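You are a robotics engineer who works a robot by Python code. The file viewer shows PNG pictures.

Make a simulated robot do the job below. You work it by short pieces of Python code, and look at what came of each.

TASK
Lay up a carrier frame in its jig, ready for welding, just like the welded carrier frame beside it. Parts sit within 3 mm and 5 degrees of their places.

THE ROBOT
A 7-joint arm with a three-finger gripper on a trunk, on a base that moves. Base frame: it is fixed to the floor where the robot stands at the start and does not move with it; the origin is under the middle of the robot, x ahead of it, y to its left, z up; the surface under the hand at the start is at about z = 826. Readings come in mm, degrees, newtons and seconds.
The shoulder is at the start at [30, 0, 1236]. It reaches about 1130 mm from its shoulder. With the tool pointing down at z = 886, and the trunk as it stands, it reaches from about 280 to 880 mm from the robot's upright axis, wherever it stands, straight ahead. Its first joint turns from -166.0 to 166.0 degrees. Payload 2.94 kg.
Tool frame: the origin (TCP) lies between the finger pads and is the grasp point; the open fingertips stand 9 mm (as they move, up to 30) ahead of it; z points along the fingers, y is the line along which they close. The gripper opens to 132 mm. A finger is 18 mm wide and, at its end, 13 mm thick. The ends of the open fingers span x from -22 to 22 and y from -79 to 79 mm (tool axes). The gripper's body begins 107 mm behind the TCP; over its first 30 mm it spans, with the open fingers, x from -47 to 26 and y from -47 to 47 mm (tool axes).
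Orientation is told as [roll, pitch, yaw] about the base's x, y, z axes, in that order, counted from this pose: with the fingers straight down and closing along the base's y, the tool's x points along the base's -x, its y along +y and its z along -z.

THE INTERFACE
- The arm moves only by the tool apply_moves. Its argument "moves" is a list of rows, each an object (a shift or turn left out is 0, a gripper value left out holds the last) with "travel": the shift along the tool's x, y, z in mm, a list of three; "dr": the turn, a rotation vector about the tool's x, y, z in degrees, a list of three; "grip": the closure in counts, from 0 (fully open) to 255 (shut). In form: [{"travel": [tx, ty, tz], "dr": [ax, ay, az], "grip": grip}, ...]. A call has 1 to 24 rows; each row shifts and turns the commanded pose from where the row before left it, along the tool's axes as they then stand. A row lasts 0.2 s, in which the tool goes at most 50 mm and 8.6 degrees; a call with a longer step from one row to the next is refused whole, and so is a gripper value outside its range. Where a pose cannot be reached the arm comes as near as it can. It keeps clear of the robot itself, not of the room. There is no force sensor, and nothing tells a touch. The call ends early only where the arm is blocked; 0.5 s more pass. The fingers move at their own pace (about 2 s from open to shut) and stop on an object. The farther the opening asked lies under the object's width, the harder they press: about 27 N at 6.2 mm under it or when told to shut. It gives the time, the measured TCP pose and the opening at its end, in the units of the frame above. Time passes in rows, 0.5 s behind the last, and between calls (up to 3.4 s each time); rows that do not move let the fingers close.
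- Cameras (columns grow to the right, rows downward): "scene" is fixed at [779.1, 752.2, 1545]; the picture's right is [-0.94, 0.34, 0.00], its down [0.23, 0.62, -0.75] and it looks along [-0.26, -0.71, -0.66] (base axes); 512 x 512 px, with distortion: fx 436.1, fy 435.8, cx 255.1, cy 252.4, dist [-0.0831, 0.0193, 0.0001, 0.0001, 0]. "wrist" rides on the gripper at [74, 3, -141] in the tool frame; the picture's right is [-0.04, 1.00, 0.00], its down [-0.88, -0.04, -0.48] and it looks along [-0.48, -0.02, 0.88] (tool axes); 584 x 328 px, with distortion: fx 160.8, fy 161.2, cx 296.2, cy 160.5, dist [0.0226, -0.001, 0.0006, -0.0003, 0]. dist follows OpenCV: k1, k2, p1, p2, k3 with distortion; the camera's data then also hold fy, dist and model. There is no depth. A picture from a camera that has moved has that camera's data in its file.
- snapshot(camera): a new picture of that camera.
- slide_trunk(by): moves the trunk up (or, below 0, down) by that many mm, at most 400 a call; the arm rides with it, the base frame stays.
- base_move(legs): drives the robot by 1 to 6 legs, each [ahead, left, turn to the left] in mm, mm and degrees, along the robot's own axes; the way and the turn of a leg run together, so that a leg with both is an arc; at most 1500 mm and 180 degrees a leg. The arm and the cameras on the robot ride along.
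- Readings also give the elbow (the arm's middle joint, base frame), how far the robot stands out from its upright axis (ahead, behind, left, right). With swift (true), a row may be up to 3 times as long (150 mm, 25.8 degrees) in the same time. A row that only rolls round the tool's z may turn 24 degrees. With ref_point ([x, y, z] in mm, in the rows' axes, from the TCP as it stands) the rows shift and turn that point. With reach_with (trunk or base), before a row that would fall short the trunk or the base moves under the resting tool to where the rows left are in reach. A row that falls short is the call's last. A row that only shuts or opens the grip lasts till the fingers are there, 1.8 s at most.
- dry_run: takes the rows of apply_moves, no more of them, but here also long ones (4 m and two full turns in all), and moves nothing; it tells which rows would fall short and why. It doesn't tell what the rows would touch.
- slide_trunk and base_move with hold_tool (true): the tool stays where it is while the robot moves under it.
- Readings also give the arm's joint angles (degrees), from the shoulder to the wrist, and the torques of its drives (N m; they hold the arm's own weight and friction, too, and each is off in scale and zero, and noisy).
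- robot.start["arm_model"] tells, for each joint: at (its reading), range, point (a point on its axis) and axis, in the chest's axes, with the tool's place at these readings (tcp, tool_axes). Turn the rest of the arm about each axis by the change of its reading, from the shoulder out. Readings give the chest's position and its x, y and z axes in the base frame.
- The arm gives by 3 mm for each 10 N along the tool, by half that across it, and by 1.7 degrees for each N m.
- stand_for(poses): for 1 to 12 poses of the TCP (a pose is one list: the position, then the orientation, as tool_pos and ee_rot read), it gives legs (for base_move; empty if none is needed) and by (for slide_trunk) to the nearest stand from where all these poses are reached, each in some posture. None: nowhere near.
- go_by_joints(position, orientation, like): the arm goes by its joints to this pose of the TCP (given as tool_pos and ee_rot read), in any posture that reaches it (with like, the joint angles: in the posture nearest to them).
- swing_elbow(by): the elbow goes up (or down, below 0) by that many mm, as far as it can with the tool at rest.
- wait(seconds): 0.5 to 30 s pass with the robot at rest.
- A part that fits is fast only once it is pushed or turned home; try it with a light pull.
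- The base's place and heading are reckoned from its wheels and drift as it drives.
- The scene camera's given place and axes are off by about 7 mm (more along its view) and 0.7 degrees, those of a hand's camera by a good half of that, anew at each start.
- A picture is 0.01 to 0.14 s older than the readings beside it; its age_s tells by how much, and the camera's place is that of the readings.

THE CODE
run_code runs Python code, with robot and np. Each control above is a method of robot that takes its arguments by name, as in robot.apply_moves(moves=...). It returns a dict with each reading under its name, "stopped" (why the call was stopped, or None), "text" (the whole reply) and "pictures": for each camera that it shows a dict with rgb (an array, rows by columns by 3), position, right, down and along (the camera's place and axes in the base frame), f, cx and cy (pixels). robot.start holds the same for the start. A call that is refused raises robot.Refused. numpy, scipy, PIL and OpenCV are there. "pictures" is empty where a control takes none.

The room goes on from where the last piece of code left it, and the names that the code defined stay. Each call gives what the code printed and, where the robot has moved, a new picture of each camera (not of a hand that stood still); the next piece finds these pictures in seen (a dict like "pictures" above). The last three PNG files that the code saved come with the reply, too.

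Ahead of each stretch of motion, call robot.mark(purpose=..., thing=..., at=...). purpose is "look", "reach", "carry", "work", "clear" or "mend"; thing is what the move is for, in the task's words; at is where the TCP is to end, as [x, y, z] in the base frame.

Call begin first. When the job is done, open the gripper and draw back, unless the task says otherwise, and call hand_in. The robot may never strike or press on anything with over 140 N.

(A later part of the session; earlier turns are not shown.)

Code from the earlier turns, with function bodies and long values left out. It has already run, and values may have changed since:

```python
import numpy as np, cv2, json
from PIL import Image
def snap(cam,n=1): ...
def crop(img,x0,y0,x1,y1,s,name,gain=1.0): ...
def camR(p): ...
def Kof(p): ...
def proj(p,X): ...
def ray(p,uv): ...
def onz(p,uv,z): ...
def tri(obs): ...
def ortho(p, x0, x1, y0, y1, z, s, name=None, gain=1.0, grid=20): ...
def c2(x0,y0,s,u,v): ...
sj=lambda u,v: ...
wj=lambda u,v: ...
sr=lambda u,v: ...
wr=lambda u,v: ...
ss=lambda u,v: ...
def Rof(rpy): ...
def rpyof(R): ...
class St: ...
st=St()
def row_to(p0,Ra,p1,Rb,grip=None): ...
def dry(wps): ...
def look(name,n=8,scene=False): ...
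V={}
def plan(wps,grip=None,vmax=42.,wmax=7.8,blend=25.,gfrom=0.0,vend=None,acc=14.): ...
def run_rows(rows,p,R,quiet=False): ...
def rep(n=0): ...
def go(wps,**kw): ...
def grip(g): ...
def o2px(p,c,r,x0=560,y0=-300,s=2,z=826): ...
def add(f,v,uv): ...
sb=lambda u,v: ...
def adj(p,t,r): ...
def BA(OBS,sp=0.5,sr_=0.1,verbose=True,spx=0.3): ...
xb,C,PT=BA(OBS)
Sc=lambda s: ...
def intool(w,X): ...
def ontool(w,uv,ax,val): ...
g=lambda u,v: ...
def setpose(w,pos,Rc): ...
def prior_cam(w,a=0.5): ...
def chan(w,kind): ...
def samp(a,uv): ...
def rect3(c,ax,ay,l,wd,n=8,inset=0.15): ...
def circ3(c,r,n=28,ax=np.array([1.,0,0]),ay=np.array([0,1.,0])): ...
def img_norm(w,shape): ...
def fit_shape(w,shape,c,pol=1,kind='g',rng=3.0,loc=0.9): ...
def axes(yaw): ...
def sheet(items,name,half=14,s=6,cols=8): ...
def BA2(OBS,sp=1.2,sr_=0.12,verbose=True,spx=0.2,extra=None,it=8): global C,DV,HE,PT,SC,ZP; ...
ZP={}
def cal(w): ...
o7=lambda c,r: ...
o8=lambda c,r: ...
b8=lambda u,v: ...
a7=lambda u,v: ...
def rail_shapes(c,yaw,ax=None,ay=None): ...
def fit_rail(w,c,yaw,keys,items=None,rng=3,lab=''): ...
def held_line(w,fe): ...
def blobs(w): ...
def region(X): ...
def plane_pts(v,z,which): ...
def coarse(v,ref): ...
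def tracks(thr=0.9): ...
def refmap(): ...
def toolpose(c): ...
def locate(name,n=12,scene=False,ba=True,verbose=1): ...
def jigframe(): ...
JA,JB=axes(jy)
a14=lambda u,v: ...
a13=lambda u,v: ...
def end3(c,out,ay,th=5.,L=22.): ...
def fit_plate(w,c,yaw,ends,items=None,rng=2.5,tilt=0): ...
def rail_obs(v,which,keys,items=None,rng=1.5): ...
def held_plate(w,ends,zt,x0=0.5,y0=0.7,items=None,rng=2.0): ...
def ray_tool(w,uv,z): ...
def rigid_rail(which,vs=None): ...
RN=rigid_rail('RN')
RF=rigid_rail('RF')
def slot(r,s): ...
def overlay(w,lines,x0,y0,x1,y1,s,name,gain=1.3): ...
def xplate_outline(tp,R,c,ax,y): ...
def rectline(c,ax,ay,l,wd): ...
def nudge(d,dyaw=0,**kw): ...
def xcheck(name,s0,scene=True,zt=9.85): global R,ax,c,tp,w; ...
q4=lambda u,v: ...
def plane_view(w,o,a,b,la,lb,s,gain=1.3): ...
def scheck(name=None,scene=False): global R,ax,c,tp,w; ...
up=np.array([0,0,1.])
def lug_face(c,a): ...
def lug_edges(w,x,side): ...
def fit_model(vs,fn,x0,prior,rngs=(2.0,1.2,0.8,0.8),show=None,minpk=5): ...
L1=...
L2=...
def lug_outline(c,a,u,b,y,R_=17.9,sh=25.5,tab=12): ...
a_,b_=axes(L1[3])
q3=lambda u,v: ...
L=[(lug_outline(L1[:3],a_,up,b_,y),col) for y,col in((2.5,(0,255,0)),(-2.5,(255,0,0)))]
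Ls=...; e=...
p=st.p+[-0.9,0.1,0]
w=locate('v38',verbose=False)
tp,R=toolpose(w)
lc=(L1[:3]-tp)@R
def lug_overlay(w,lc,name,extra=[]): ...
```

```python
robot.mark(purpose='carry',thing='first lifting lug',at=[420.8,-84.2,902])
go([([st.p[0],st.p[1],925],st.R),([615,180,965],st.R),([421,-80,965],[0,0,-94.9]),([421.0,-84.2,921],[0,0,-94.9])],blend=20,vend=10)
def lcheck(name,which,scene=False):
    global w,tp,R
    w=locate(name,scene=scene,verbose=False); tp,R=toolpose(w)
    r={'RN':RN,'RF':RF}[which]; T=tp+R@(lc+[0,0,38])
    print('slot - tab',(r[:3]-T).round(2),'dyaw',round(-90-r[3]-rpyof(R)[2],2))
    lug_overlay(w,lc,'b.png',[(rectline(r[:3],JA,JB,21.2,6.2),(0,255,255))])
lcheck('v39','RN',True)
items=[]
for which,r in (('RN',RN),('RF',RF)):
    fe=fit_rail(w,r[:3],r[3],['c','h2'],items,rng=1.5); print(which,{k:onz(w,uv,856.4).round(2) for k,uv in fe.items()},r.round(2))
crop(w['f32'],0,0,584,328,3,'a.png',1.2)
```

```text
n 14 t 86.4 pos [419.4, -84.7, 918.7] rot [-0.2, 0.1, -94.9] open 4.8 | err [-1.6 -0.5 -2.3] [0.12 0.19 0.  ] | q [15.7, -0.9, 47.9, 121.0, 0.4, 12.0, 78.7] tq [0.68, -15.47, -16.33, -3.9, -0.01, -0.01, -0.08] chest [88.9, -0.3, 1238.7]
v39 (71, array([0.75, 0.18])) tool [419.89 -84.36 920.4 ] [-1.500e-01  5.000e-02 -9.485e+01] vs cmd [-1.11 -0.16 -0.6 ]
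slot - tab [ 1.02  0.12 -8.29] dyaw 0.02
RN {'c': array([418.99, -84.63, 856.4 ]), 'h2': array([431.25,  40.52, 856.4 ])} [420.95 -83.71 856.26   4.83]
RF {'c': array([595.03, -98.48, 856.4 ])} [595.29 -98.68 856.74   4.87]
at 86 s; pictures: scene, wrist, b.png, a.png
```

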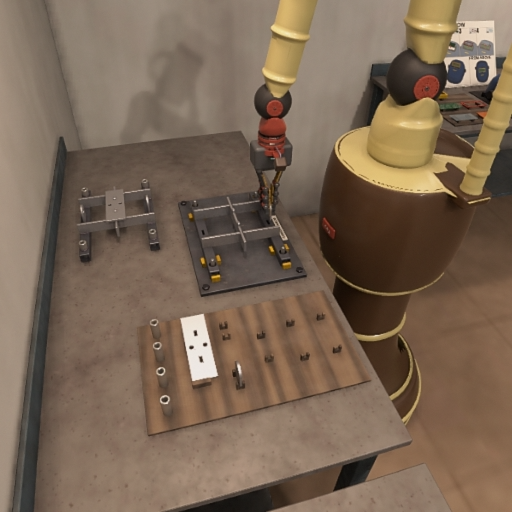

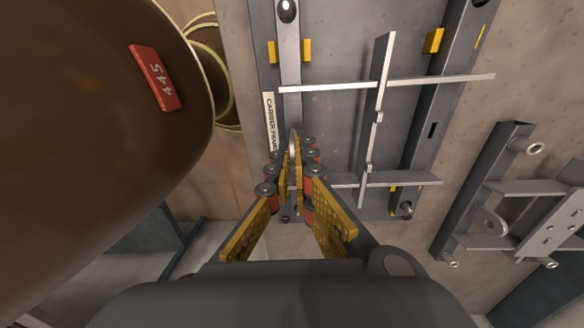

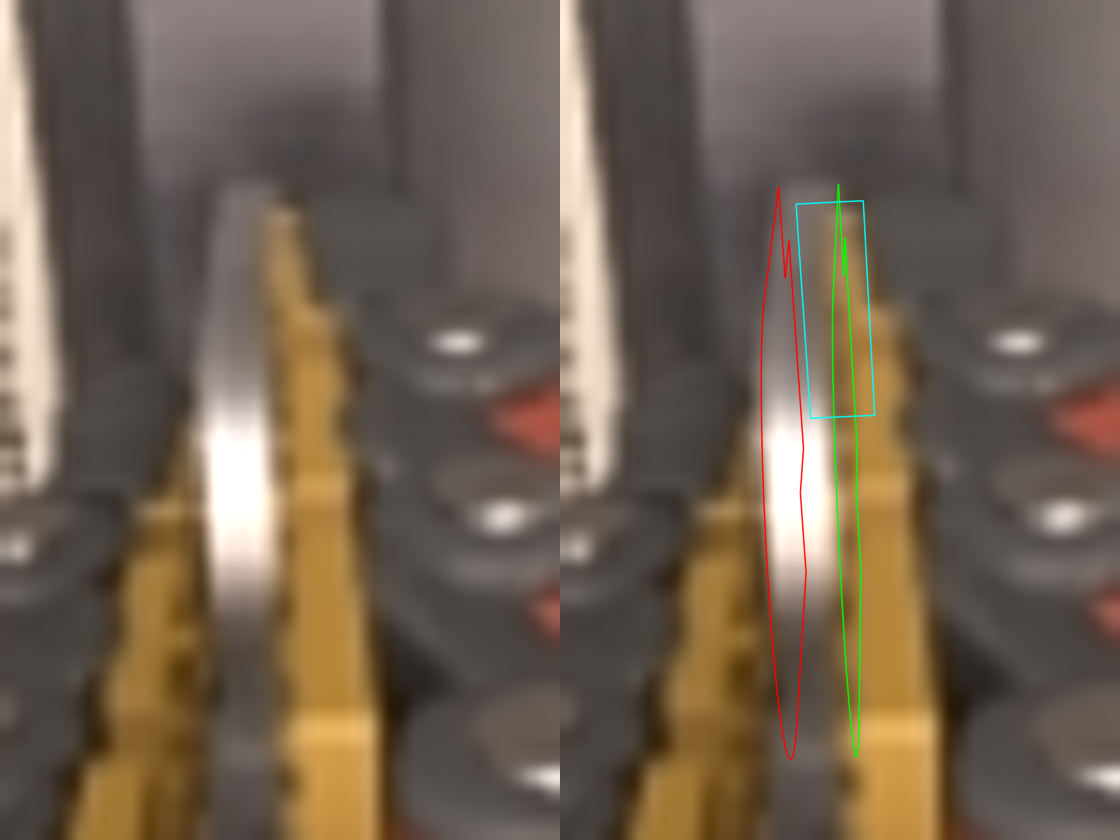

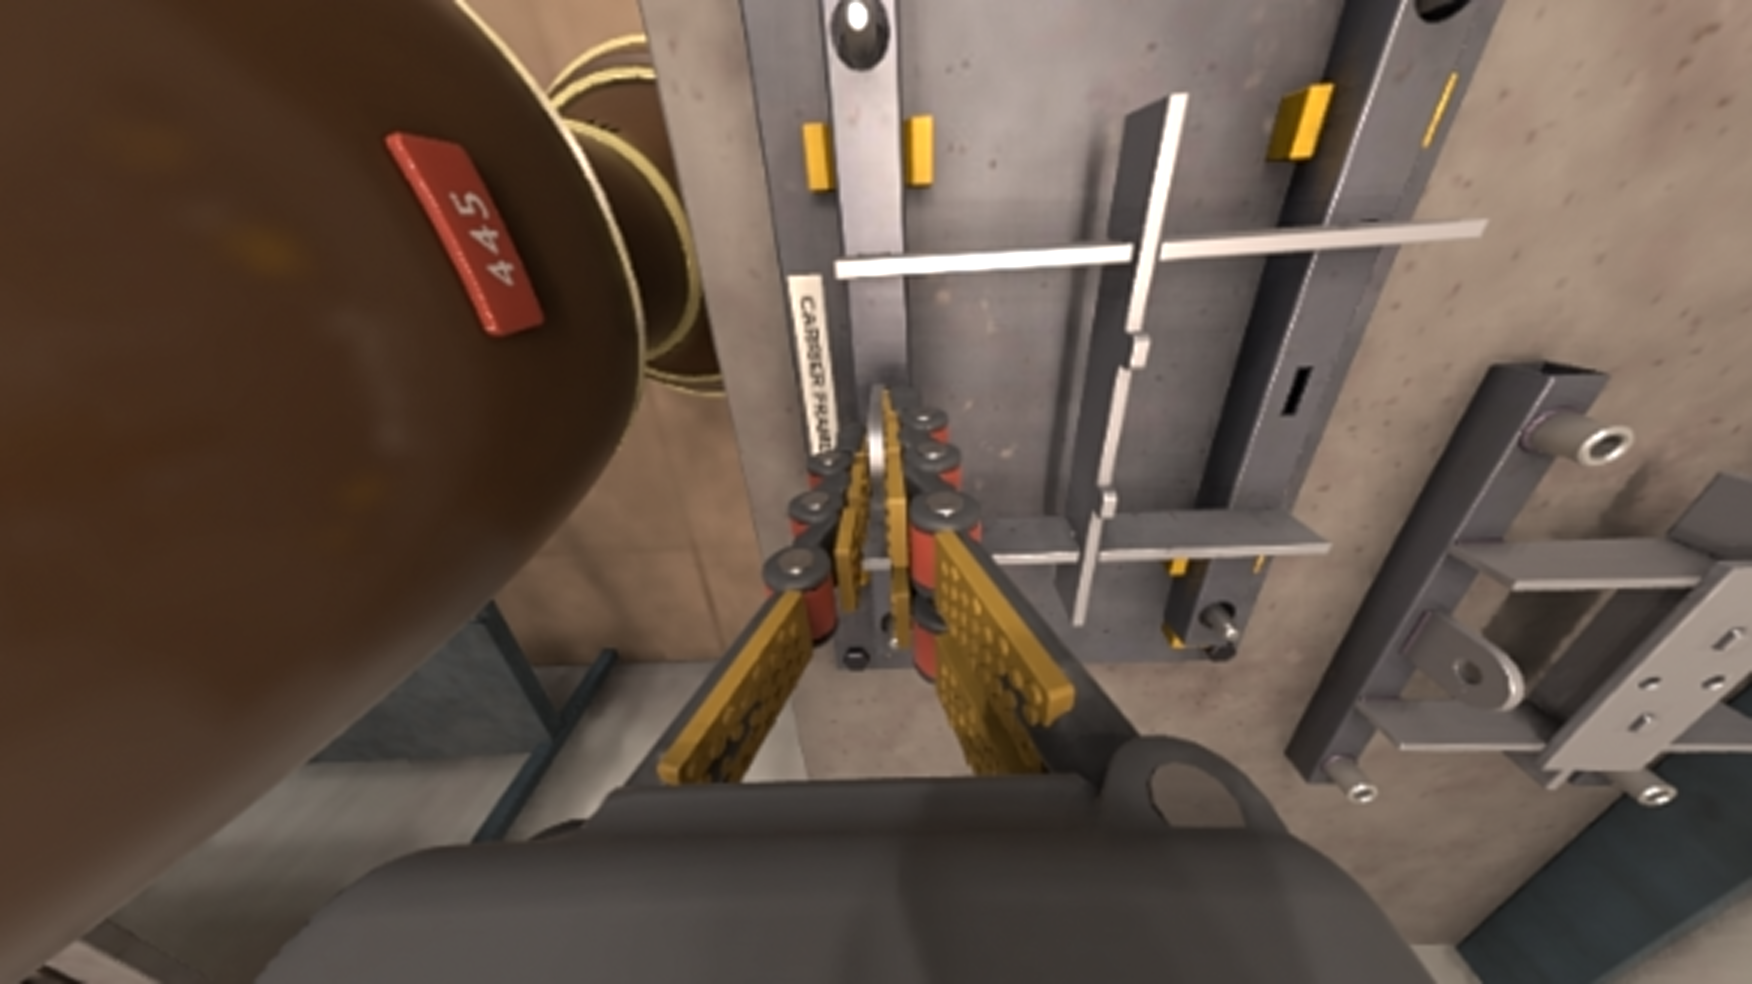

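```python
nudge([0.7,0.1,-6],0,acc=2.5,vend=2,vmax=3,wmax=1)
lcheck('v40','RN')
```

```text
n 3 t 87.5 pos [421.8, -83.0, 913.5] rot [-0.2, 0.1, -94.9] open 4.8 | err [ 0.1  1.1 -1.5] [0.12 0.19 0.  ] | q [15.7, -0.2, 48.4, 120.5, 0.6, 11.3, 78.6] tq [0.15, -15.87, -16.32, -4.54, -0.01, -0.23, -0.01] chest [89.0, -0.3, 1238.7]
v40 (82, array([ 0.45, -0.26])) tool [421.04 -84.36 914.22] [ -0.2    0.1  -94.85] vs cmd [-0.66 -0.26 -0.78]
slot - tab [-0.09  0.07 -2.11] dyaw 0.02
at 87 s; pictures: scene, wrist, b.png
```

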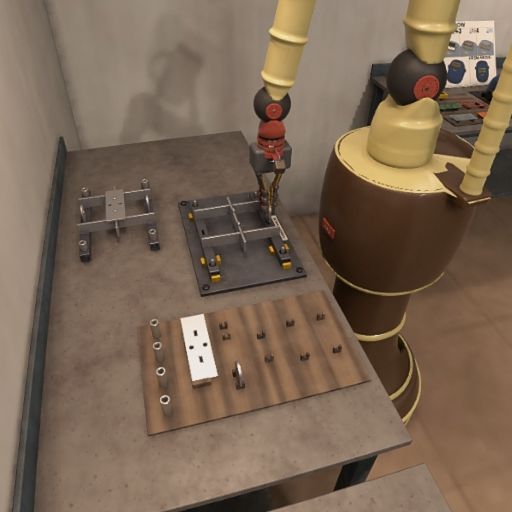

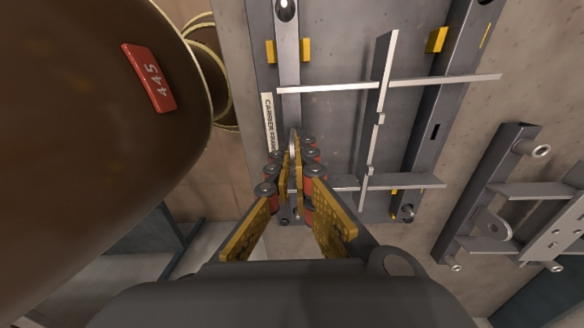

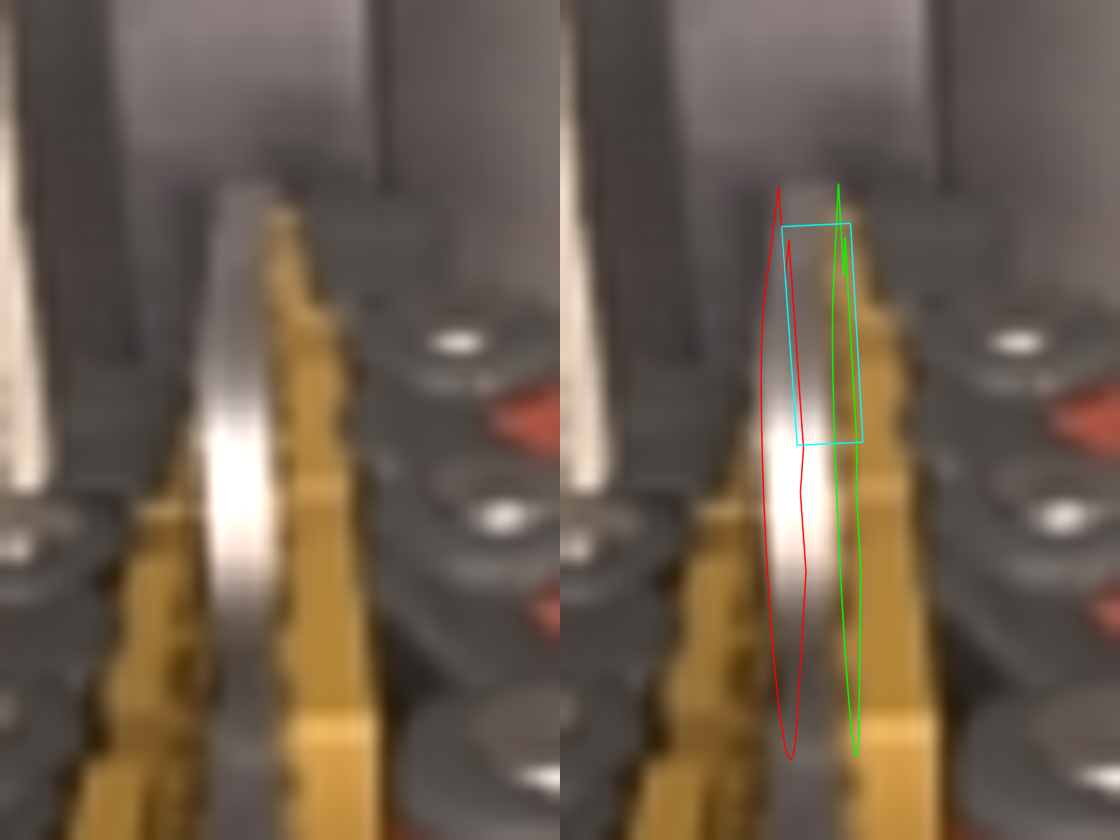

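```python
nudge([0,0,-6],0,acc=2,vend=2,vmax=2.5,wmax=1)
lcheck('v41','RN')
```

```text
n 3 t 88.3 pos [421.6, -84.1, 909.8] rot [-0.1, 0.0, -94.9] open 4.8 | err [-0.1  0.   0.8] [0.01 0.1  0.  ] | q [15.5, 0.5, 48.8, 120.0, 0.4, 10.7, 79.0] tq [0.36, -15.17, -14.82, -3.62, 0.07, -0.3, -0.06] chest [88.9, -0.2, 1238.8]
v41 (82, array([-0.25,  0.4 ])) tool [421.53 -83.79 909.75] [-1.800e-01  3.000e-02 -9.484e+01] vs cmd [-0.17  0.31  0.75]
slot - tab [-0.6  -0.43  2.36] dyaw 0.01
at 88 s; pictures: scene, wrist, b.png
```

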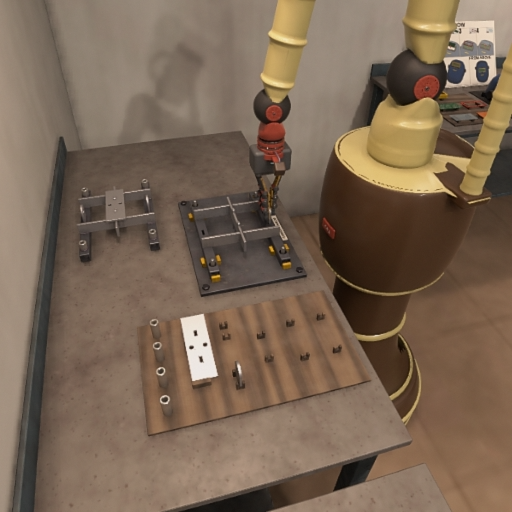

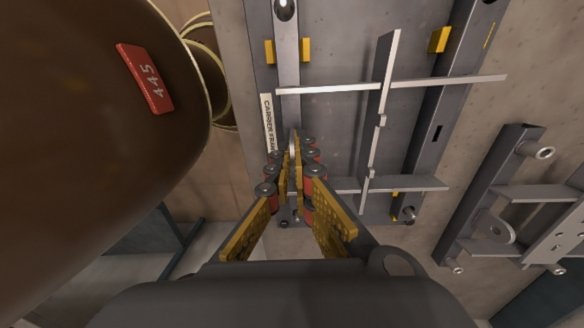

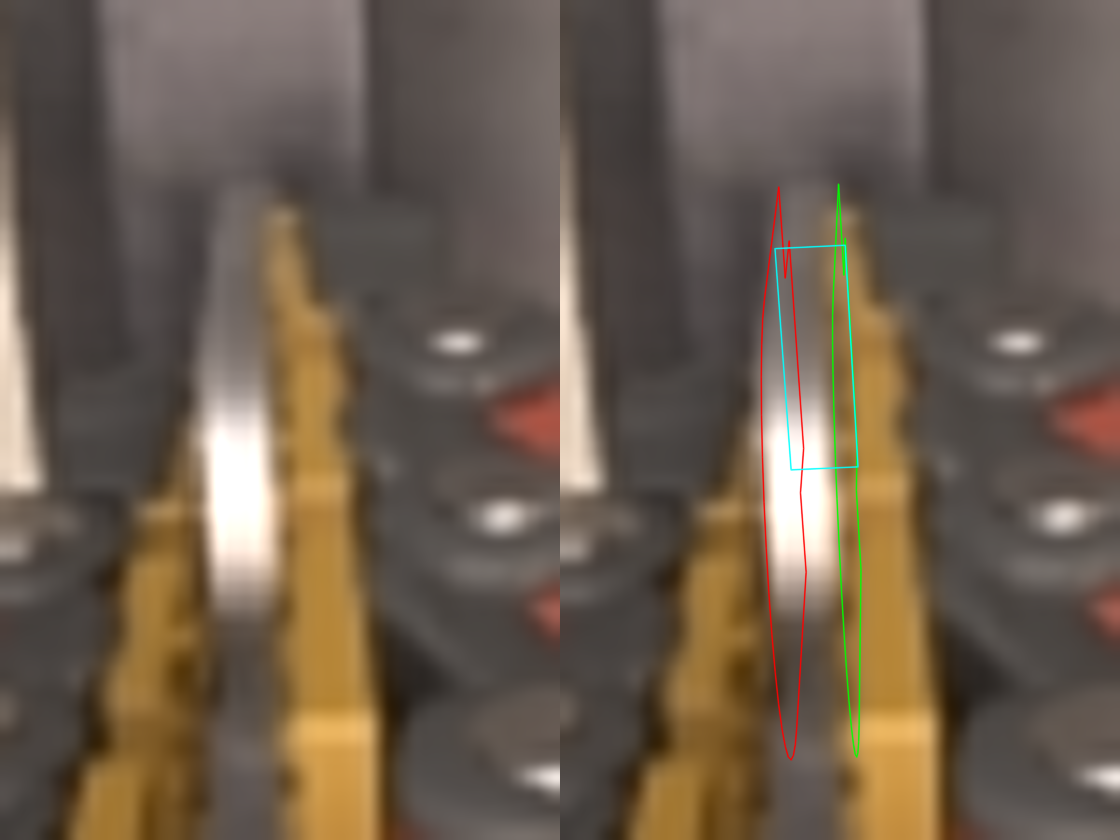

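```python
nudge([-0.3,-0.2,-7.8],0,acc=2.5,vend=2,vmax=3,wmax=1)
lcheck('v42','RN',True)
```

```text
n 4 t 89.2 pos [421.9, -84.3, 909.7] rot [-0.1, 0.1, -94.9] open 4.8 | err [0.5 0.  8.5] [0.11 0.09 0.  ] | q [15.6, 0.8, 48.8, 119.6, 0.8, 10.9, 78.5] tq [0.21, -9.72, -10.01, -3.7, -0.04, -1.22, -0.08] chest [85.7, 1.1, 1238.3]
v42 (92, array([0.15, 0.42])) tool [422.01 -83.89 909.55] [ -0.13   0.11 -94.86] vs cmd [0.61 0.41 8.35]
slot - tab [-1.13 -0.4   2.56] dyaw 0.03
at 89 s; pictures: scene, wrist, b.png
```

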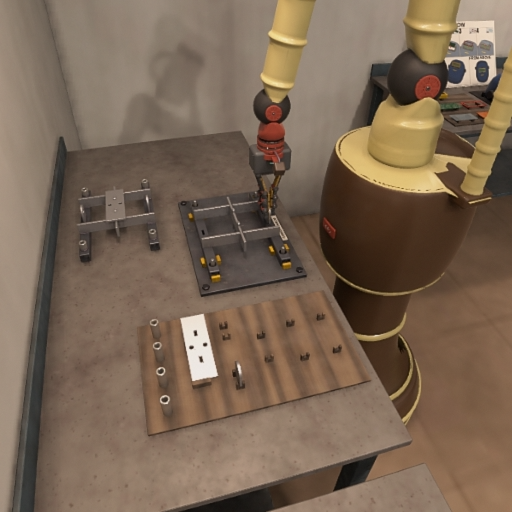

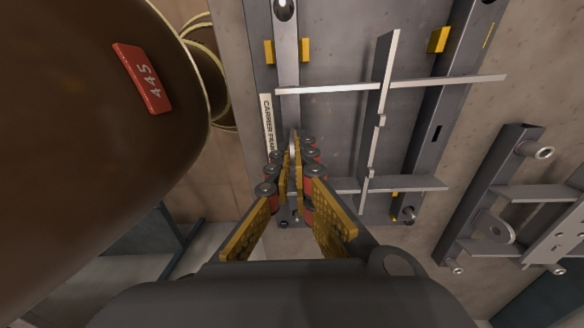

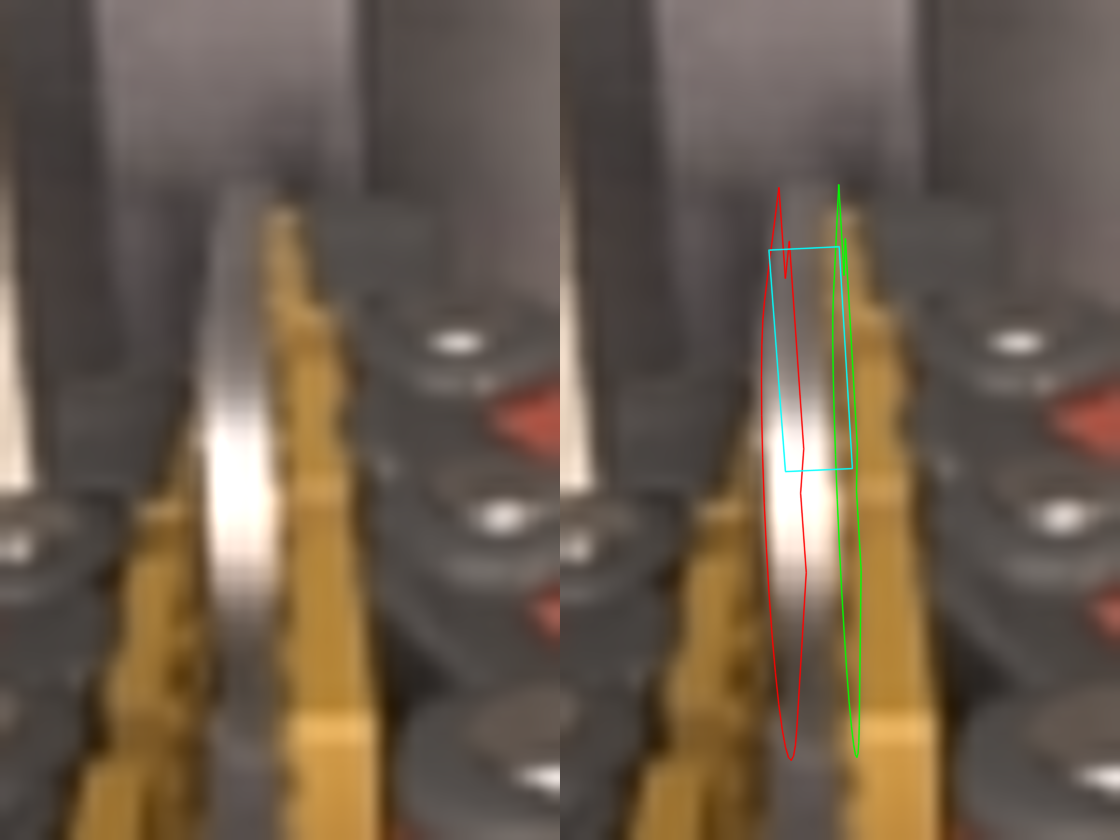

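```python
robot.mark(purpose='mend',thing='first lifting lug (its tab caught on the slot edge)',at=[420.6,-84.2,902])
RN[0]=420.78
go([(st.p+[0,0,7.0],st.R),(st.p+[-1.0,-0.1,7.0],st.R)],acc=3.5,vend=.6,vmax=4,wmax=1,blend=.3)
lcheck('v43','RN',True)
```

```text
n 5 t 90.5 pos [423.0, -86.8, 909.4] rot [0.1, 0.3, -94.9] open 4.8 | err [ 2.6 -2.4  1.2] [ 0.29 -0.13 -0.  ] | q [15.9, 0.4, 48.8, 120.0, 1.5, 10.6, 77.5] tq [1.44, -14.6, -13.61, -2.25, -0.21, -0.21, 0.07] chest [88.2, 0.5, 1237.3]
v43 (82, array([-0.64,  1.72])) tool [422.06 -84.17 909.79] [-1.000e-02  1.600e-01 -9.484e+01] vs cmd [1.66 0.23 1.59]
slot - tab [-1.47 -0.16  2.31] dyaw 0.01
at 91 s; pictures: scene, wrist, b.png
```

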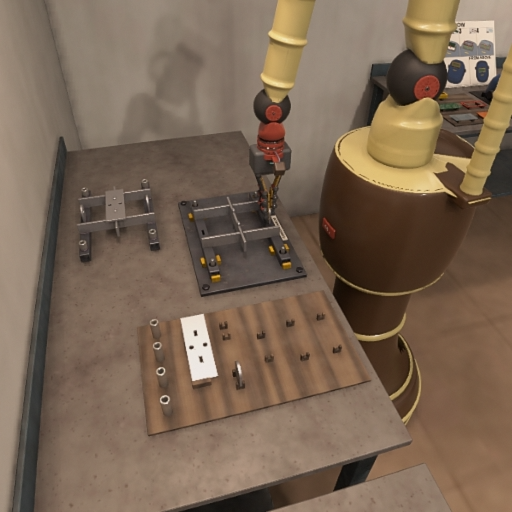

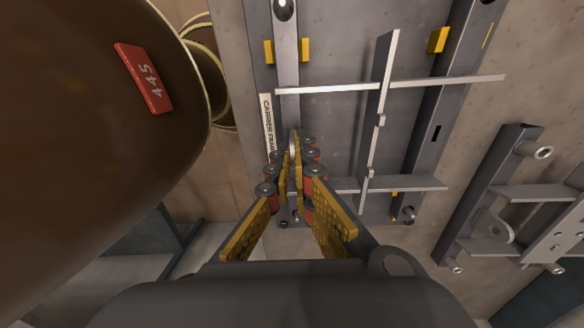

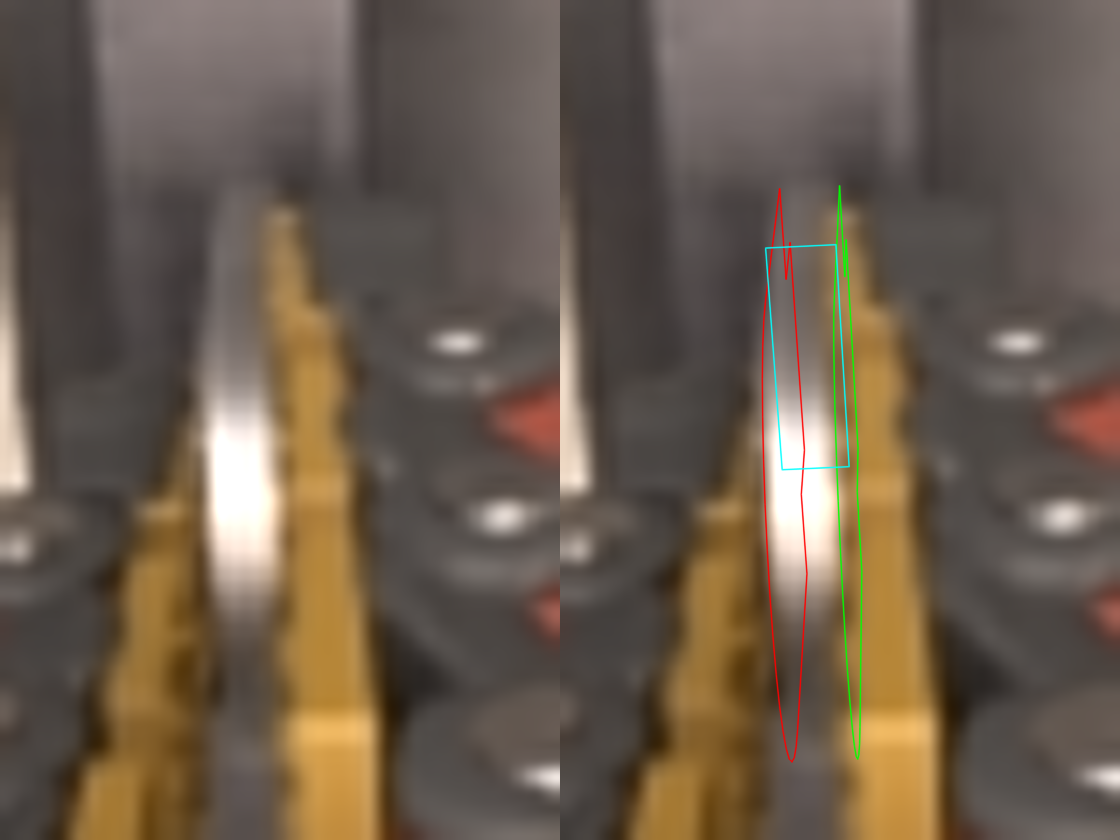

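```python
nudge([0.3,0,4.2],0,acc=2.5,vend=1.5,vmax=3,wmax=1)
lcheck('v44','RN',True)
sc=dict(C['S']); sc['f32']=V['v44']['scene']['f32']; u,v=proj(sc,tp-[0,0,35]).astype(int)
L=[(lug_outline(tp+R@lc,R[:,0],-R[:,2],R[:,1],2.5,sh=28,tab=8),(0,255,0)),(rectline(RN[:3],JA,JB,21.2,6.2),(255,0,0))]
Image.fromarray(np.hstack([overlay(sc,[],u-18,v-22,u+18,v+22,16,None,1.7),overlay(sc,L,u-18,v-22,u+18,v+22,16,None,1.7)])).save('c.png')
```

```text
n 3 t 91.3 pos [419.7, -85.6, 911.4] rot [-0.1, 0.0, -94.9] open 4.8 | err [-1.  -1.2 -1. ] [0.01 0.1  0.  ] | q [15.8, 0.1, 48.7, 120.4, 0.6, 10.8, 78.5] tq [1.25, -16.55, -16.27, -3.59, 0.03, -0.08, -0.02] chest [88.5, -0.0, 1237.3]
v44 (53, array([-0.53,  0.26])) tool [420.33 -84.56 910.64] [-1.600e-01  8.000e-02 -9.483e+01] vs cmd [-0.37 -0.16 -1.76]
slot - tab [0.41 0.29 1.47] dyaw 0.0
at 91 s; pictures: scene, wrist, b.png, c.png
```

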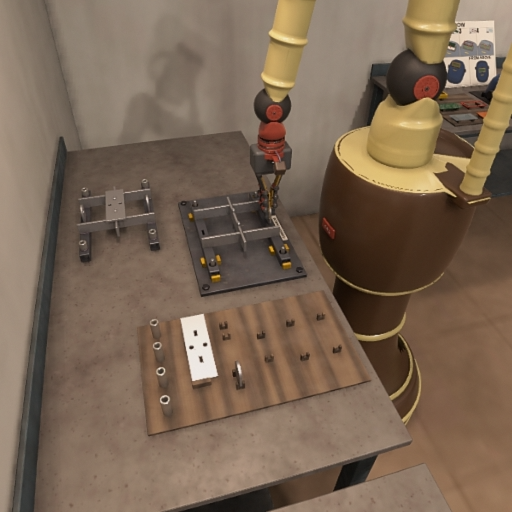

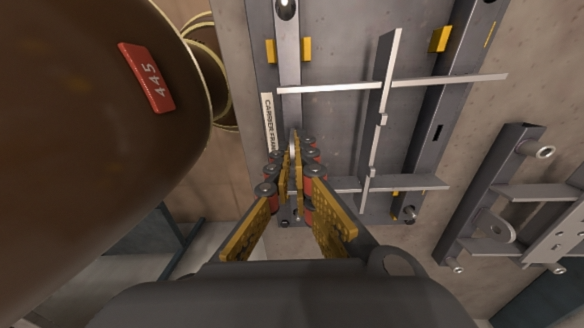

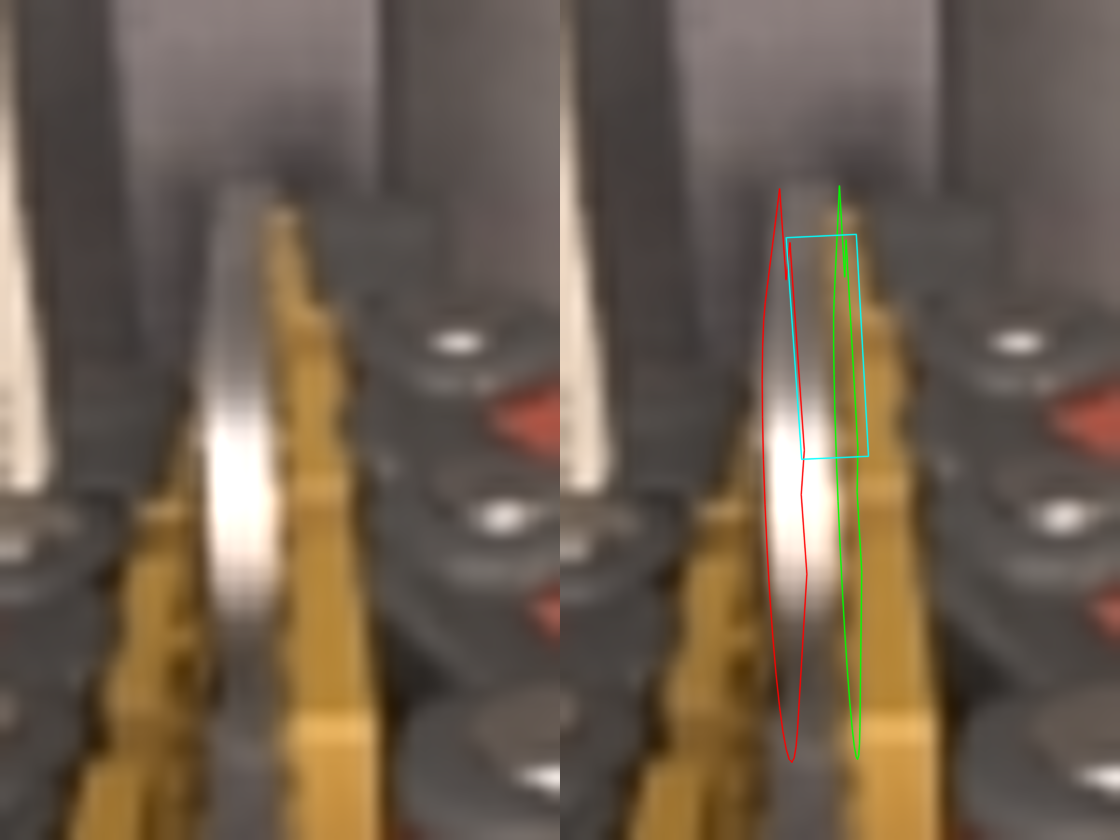

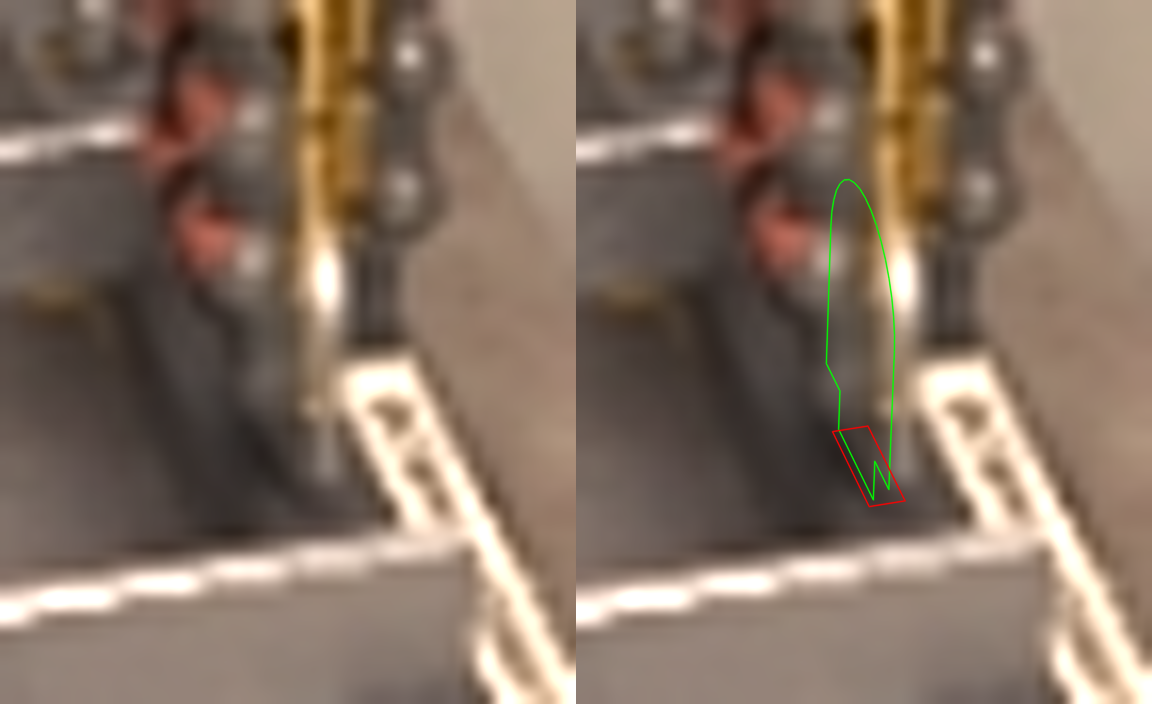

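```python
nudge([0,0.1,-4.6],0,acc=1.5,vend=1.5,vmax=2,wmax=1)
lcheck('v45','RN')
```

```text
n 3 t 92.9 pos [420.5, -85.1, 907.7] rot [0.0, -0.1, -94.8] open 4.8 | err [-0.2 -0.8 -0.1] [-0.1   0.01  0.1 ] | q [15.7, 0.4, 49.1, 120.2, 0.5, 10.1, 78.7] tq [0.47, -16.84, -15.49, -2.32, 0.03, 0.22, -0.06] chest [88.1, 0.4, 1237.9]
v45 (36, array([-1.91,  0.39])) tool [419.98 -84.46 907.5 ] [-1.300e-01  3.000e-02 -9.484e+01] vs cmd [-0.72 -0.16 -0.3 ]
slot - tab [0.74 0.24 4.61] dyaw 0.01
at 93 s; pictures: scene, wrist, b.png
```

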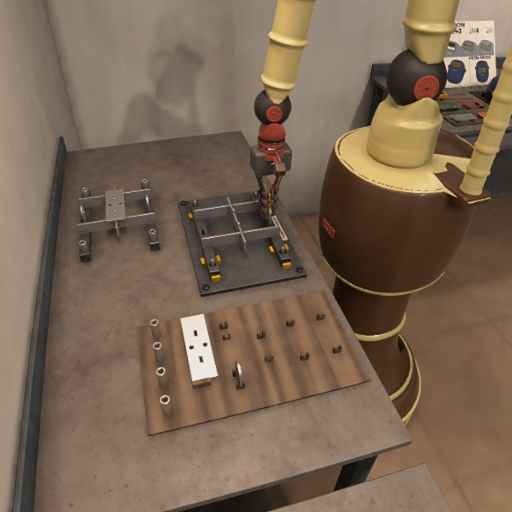

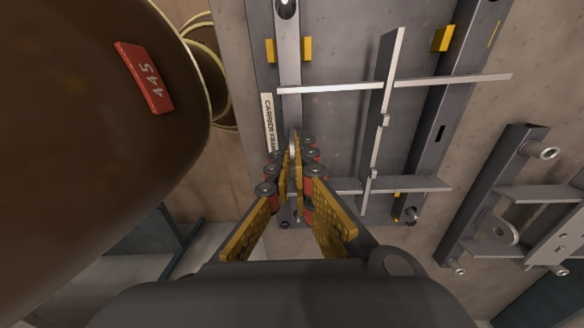

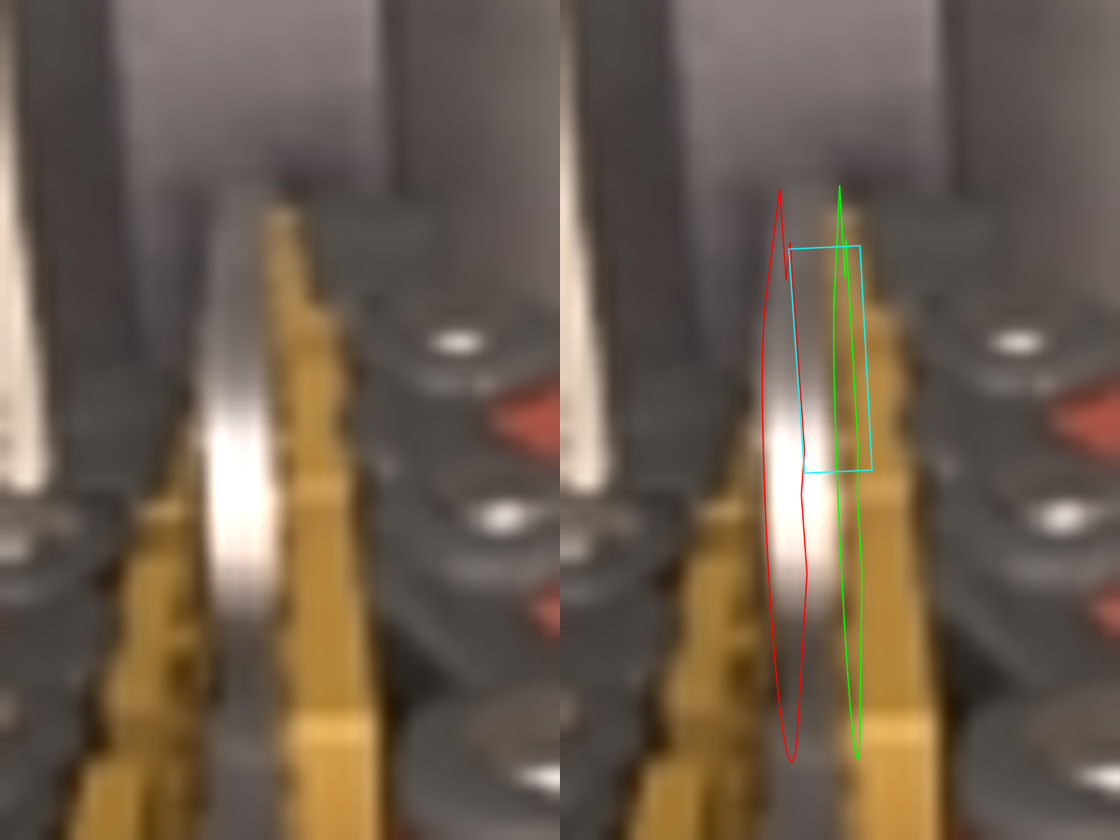

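```python
robot.mark(purpose='carry',thing='first lifting lug',at=[420.6,-84.2,902])
nudge([0.3,0,-6.3],0,acc=2,vend=1.5,vmax=2.5,wmax=1)
lcheck('v46','RN',True); print('hole z',(tp+R@lc).round(2))
```

```text
n 4 t 94.0 pos [421.2, -84.5, 901.3] rot [-0.1, 0.0, -94.8] open 4.8 | err [ 0.2 -0.2 -0.2] [0.01 0.1  0.1 ] | q [15.7, 1.3, 49.6, 119.6, 0.6, 9.5, 78.6] tq [0.83, -15.04, -14.96, -2.61, 0.03, 0.07, 0.05] chest [87.8, 0.4, 1238.0]
v46 (75, array([-0.43, -0.49])) tool [419.91 -84.42 901.74] [-9.000e-02  7.000e-02 -9.483e+01] vs cmd [-1.09 -0.12  0.24]
slot - tab [ 0.75  0.16 10.36] dyaw 0.01
hole z [420.08 -83.92 883.89]
at 94 s; pictures: scene, wrist, b.png
```

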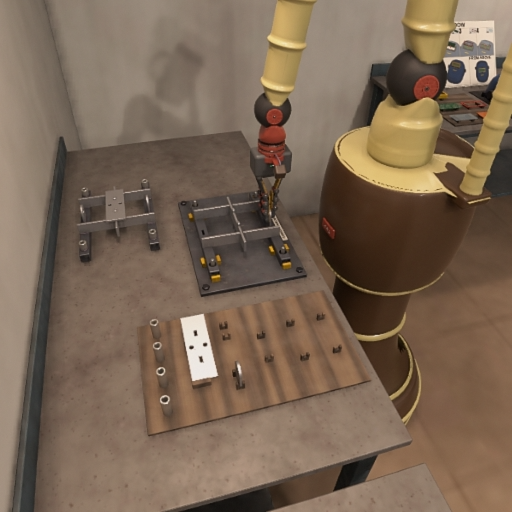

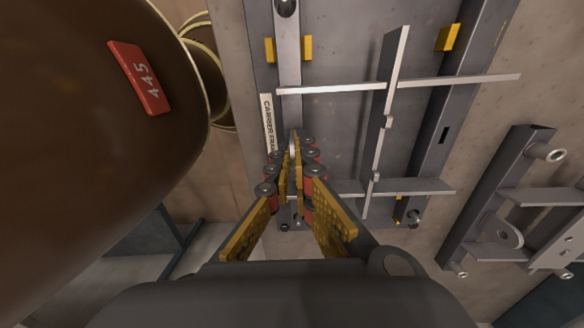

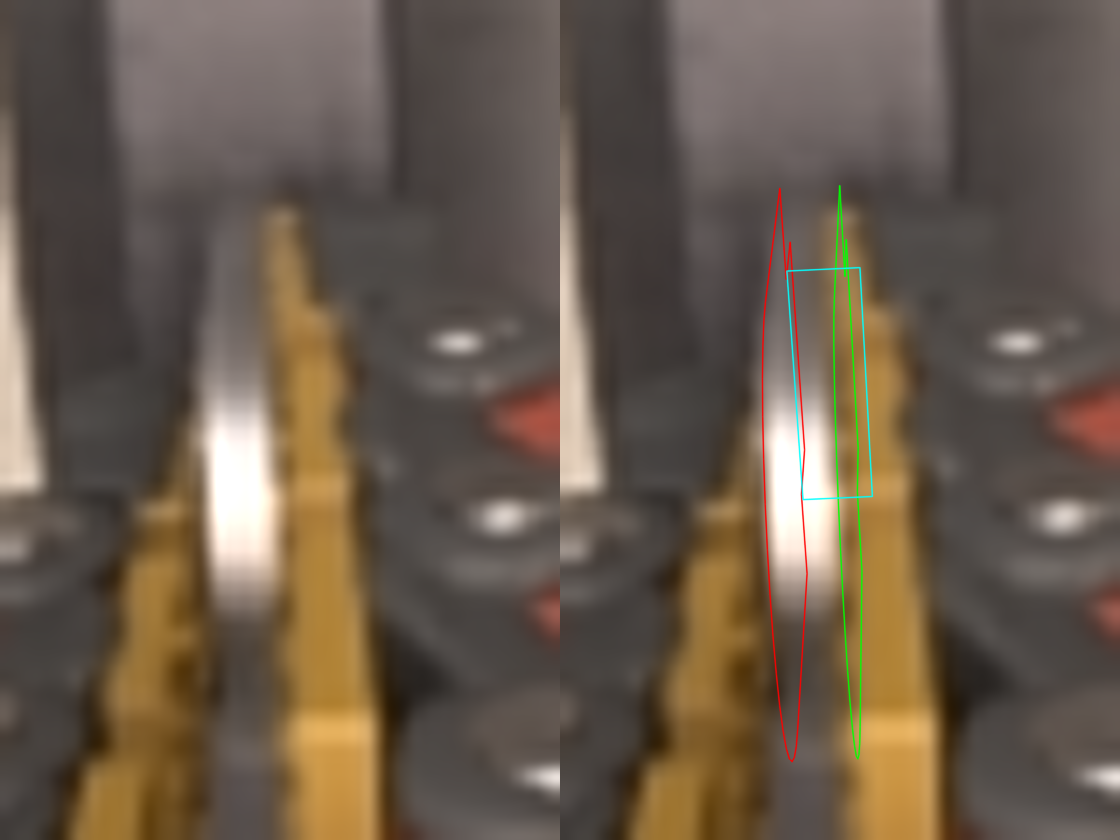

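```python
robot.mark(purpose='clear',thing='first lifting lug',at=[421,-84,950])
grip(207)
robot.mark(purpose='reach',thing='second lifting lug',at=[644,327.5,880])
go([([st.p[0],st.p[1],955],st.R),([637,312,950],[0,0,-95.1]),([643.6,327.3,924],[0,0,-95.1])],blend=20)
w=locate('v47',scene=True,verbose=False); tp,R=toolpose(w); print('lug in tool',((L2[:3]-tp)@R).round(2))
a_,b_=axes(L2[3])
L=[(lug_outline(L2[:3],a_,up,b_,y,sh=28,tab=8),col) for y,col in((2.5,(0,255,0)),(-2.5,(255,0,0)))]
Image.fromarray(np.hstack([overlay(w,[],275,110,315,170,14,None),overlay(w,L,275,110,315,170,14,None)])).save('b.png')
crop(w['f32'],200,0,584,270,3,'a.png',1.3)
crop(V['v47']['scene']['f32'],180,165,305,290,8,'c.png',1.5)
```

```text
n 1 t 95.1 pos [420.6, -82.9, 900.6] rot [-0.1, 0.0, -94.8] open 24.7 | err [-0.4  1.4 -0.9] [0.01 0.1  0.1 ] | q [15.6, 1.4, 49.7, 119.5, 0.6, 9.4, 78.6] tq [1.05, -16.51, -16.08, -3.3, 0.12, 0.02, -0.03] chest [87.9, 0.5, 1237.9]
n 15 t 99.1 pos [643.3, 327.3, 922.8] rot [0.0, -0.2, -95.4] open 24.7 | err [-0.3  0.  -1.2] [-0.2   0.02 -0.3 ] | q [-31.8, 30.4, 32.2, 80.0, -0.3, 37.2, 127.4] tq [1.22, -31.77, -23.09, -9.54, 0.07, -0.03, -0.07] chest [90.7, 4.3, 1238.2]
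v47 (35, array([-0.27, -0.18])) tool [642.48 327.32 922.65] [-1.00e-02 -2.20e-01 -9.53e+01] vs cmd [-1.12  0.02 -1.35]
lug in tool [ 0.61  1.78 59.75]
at 99 s; pictures: scene, wrist, b.png, a.png, c.png
```

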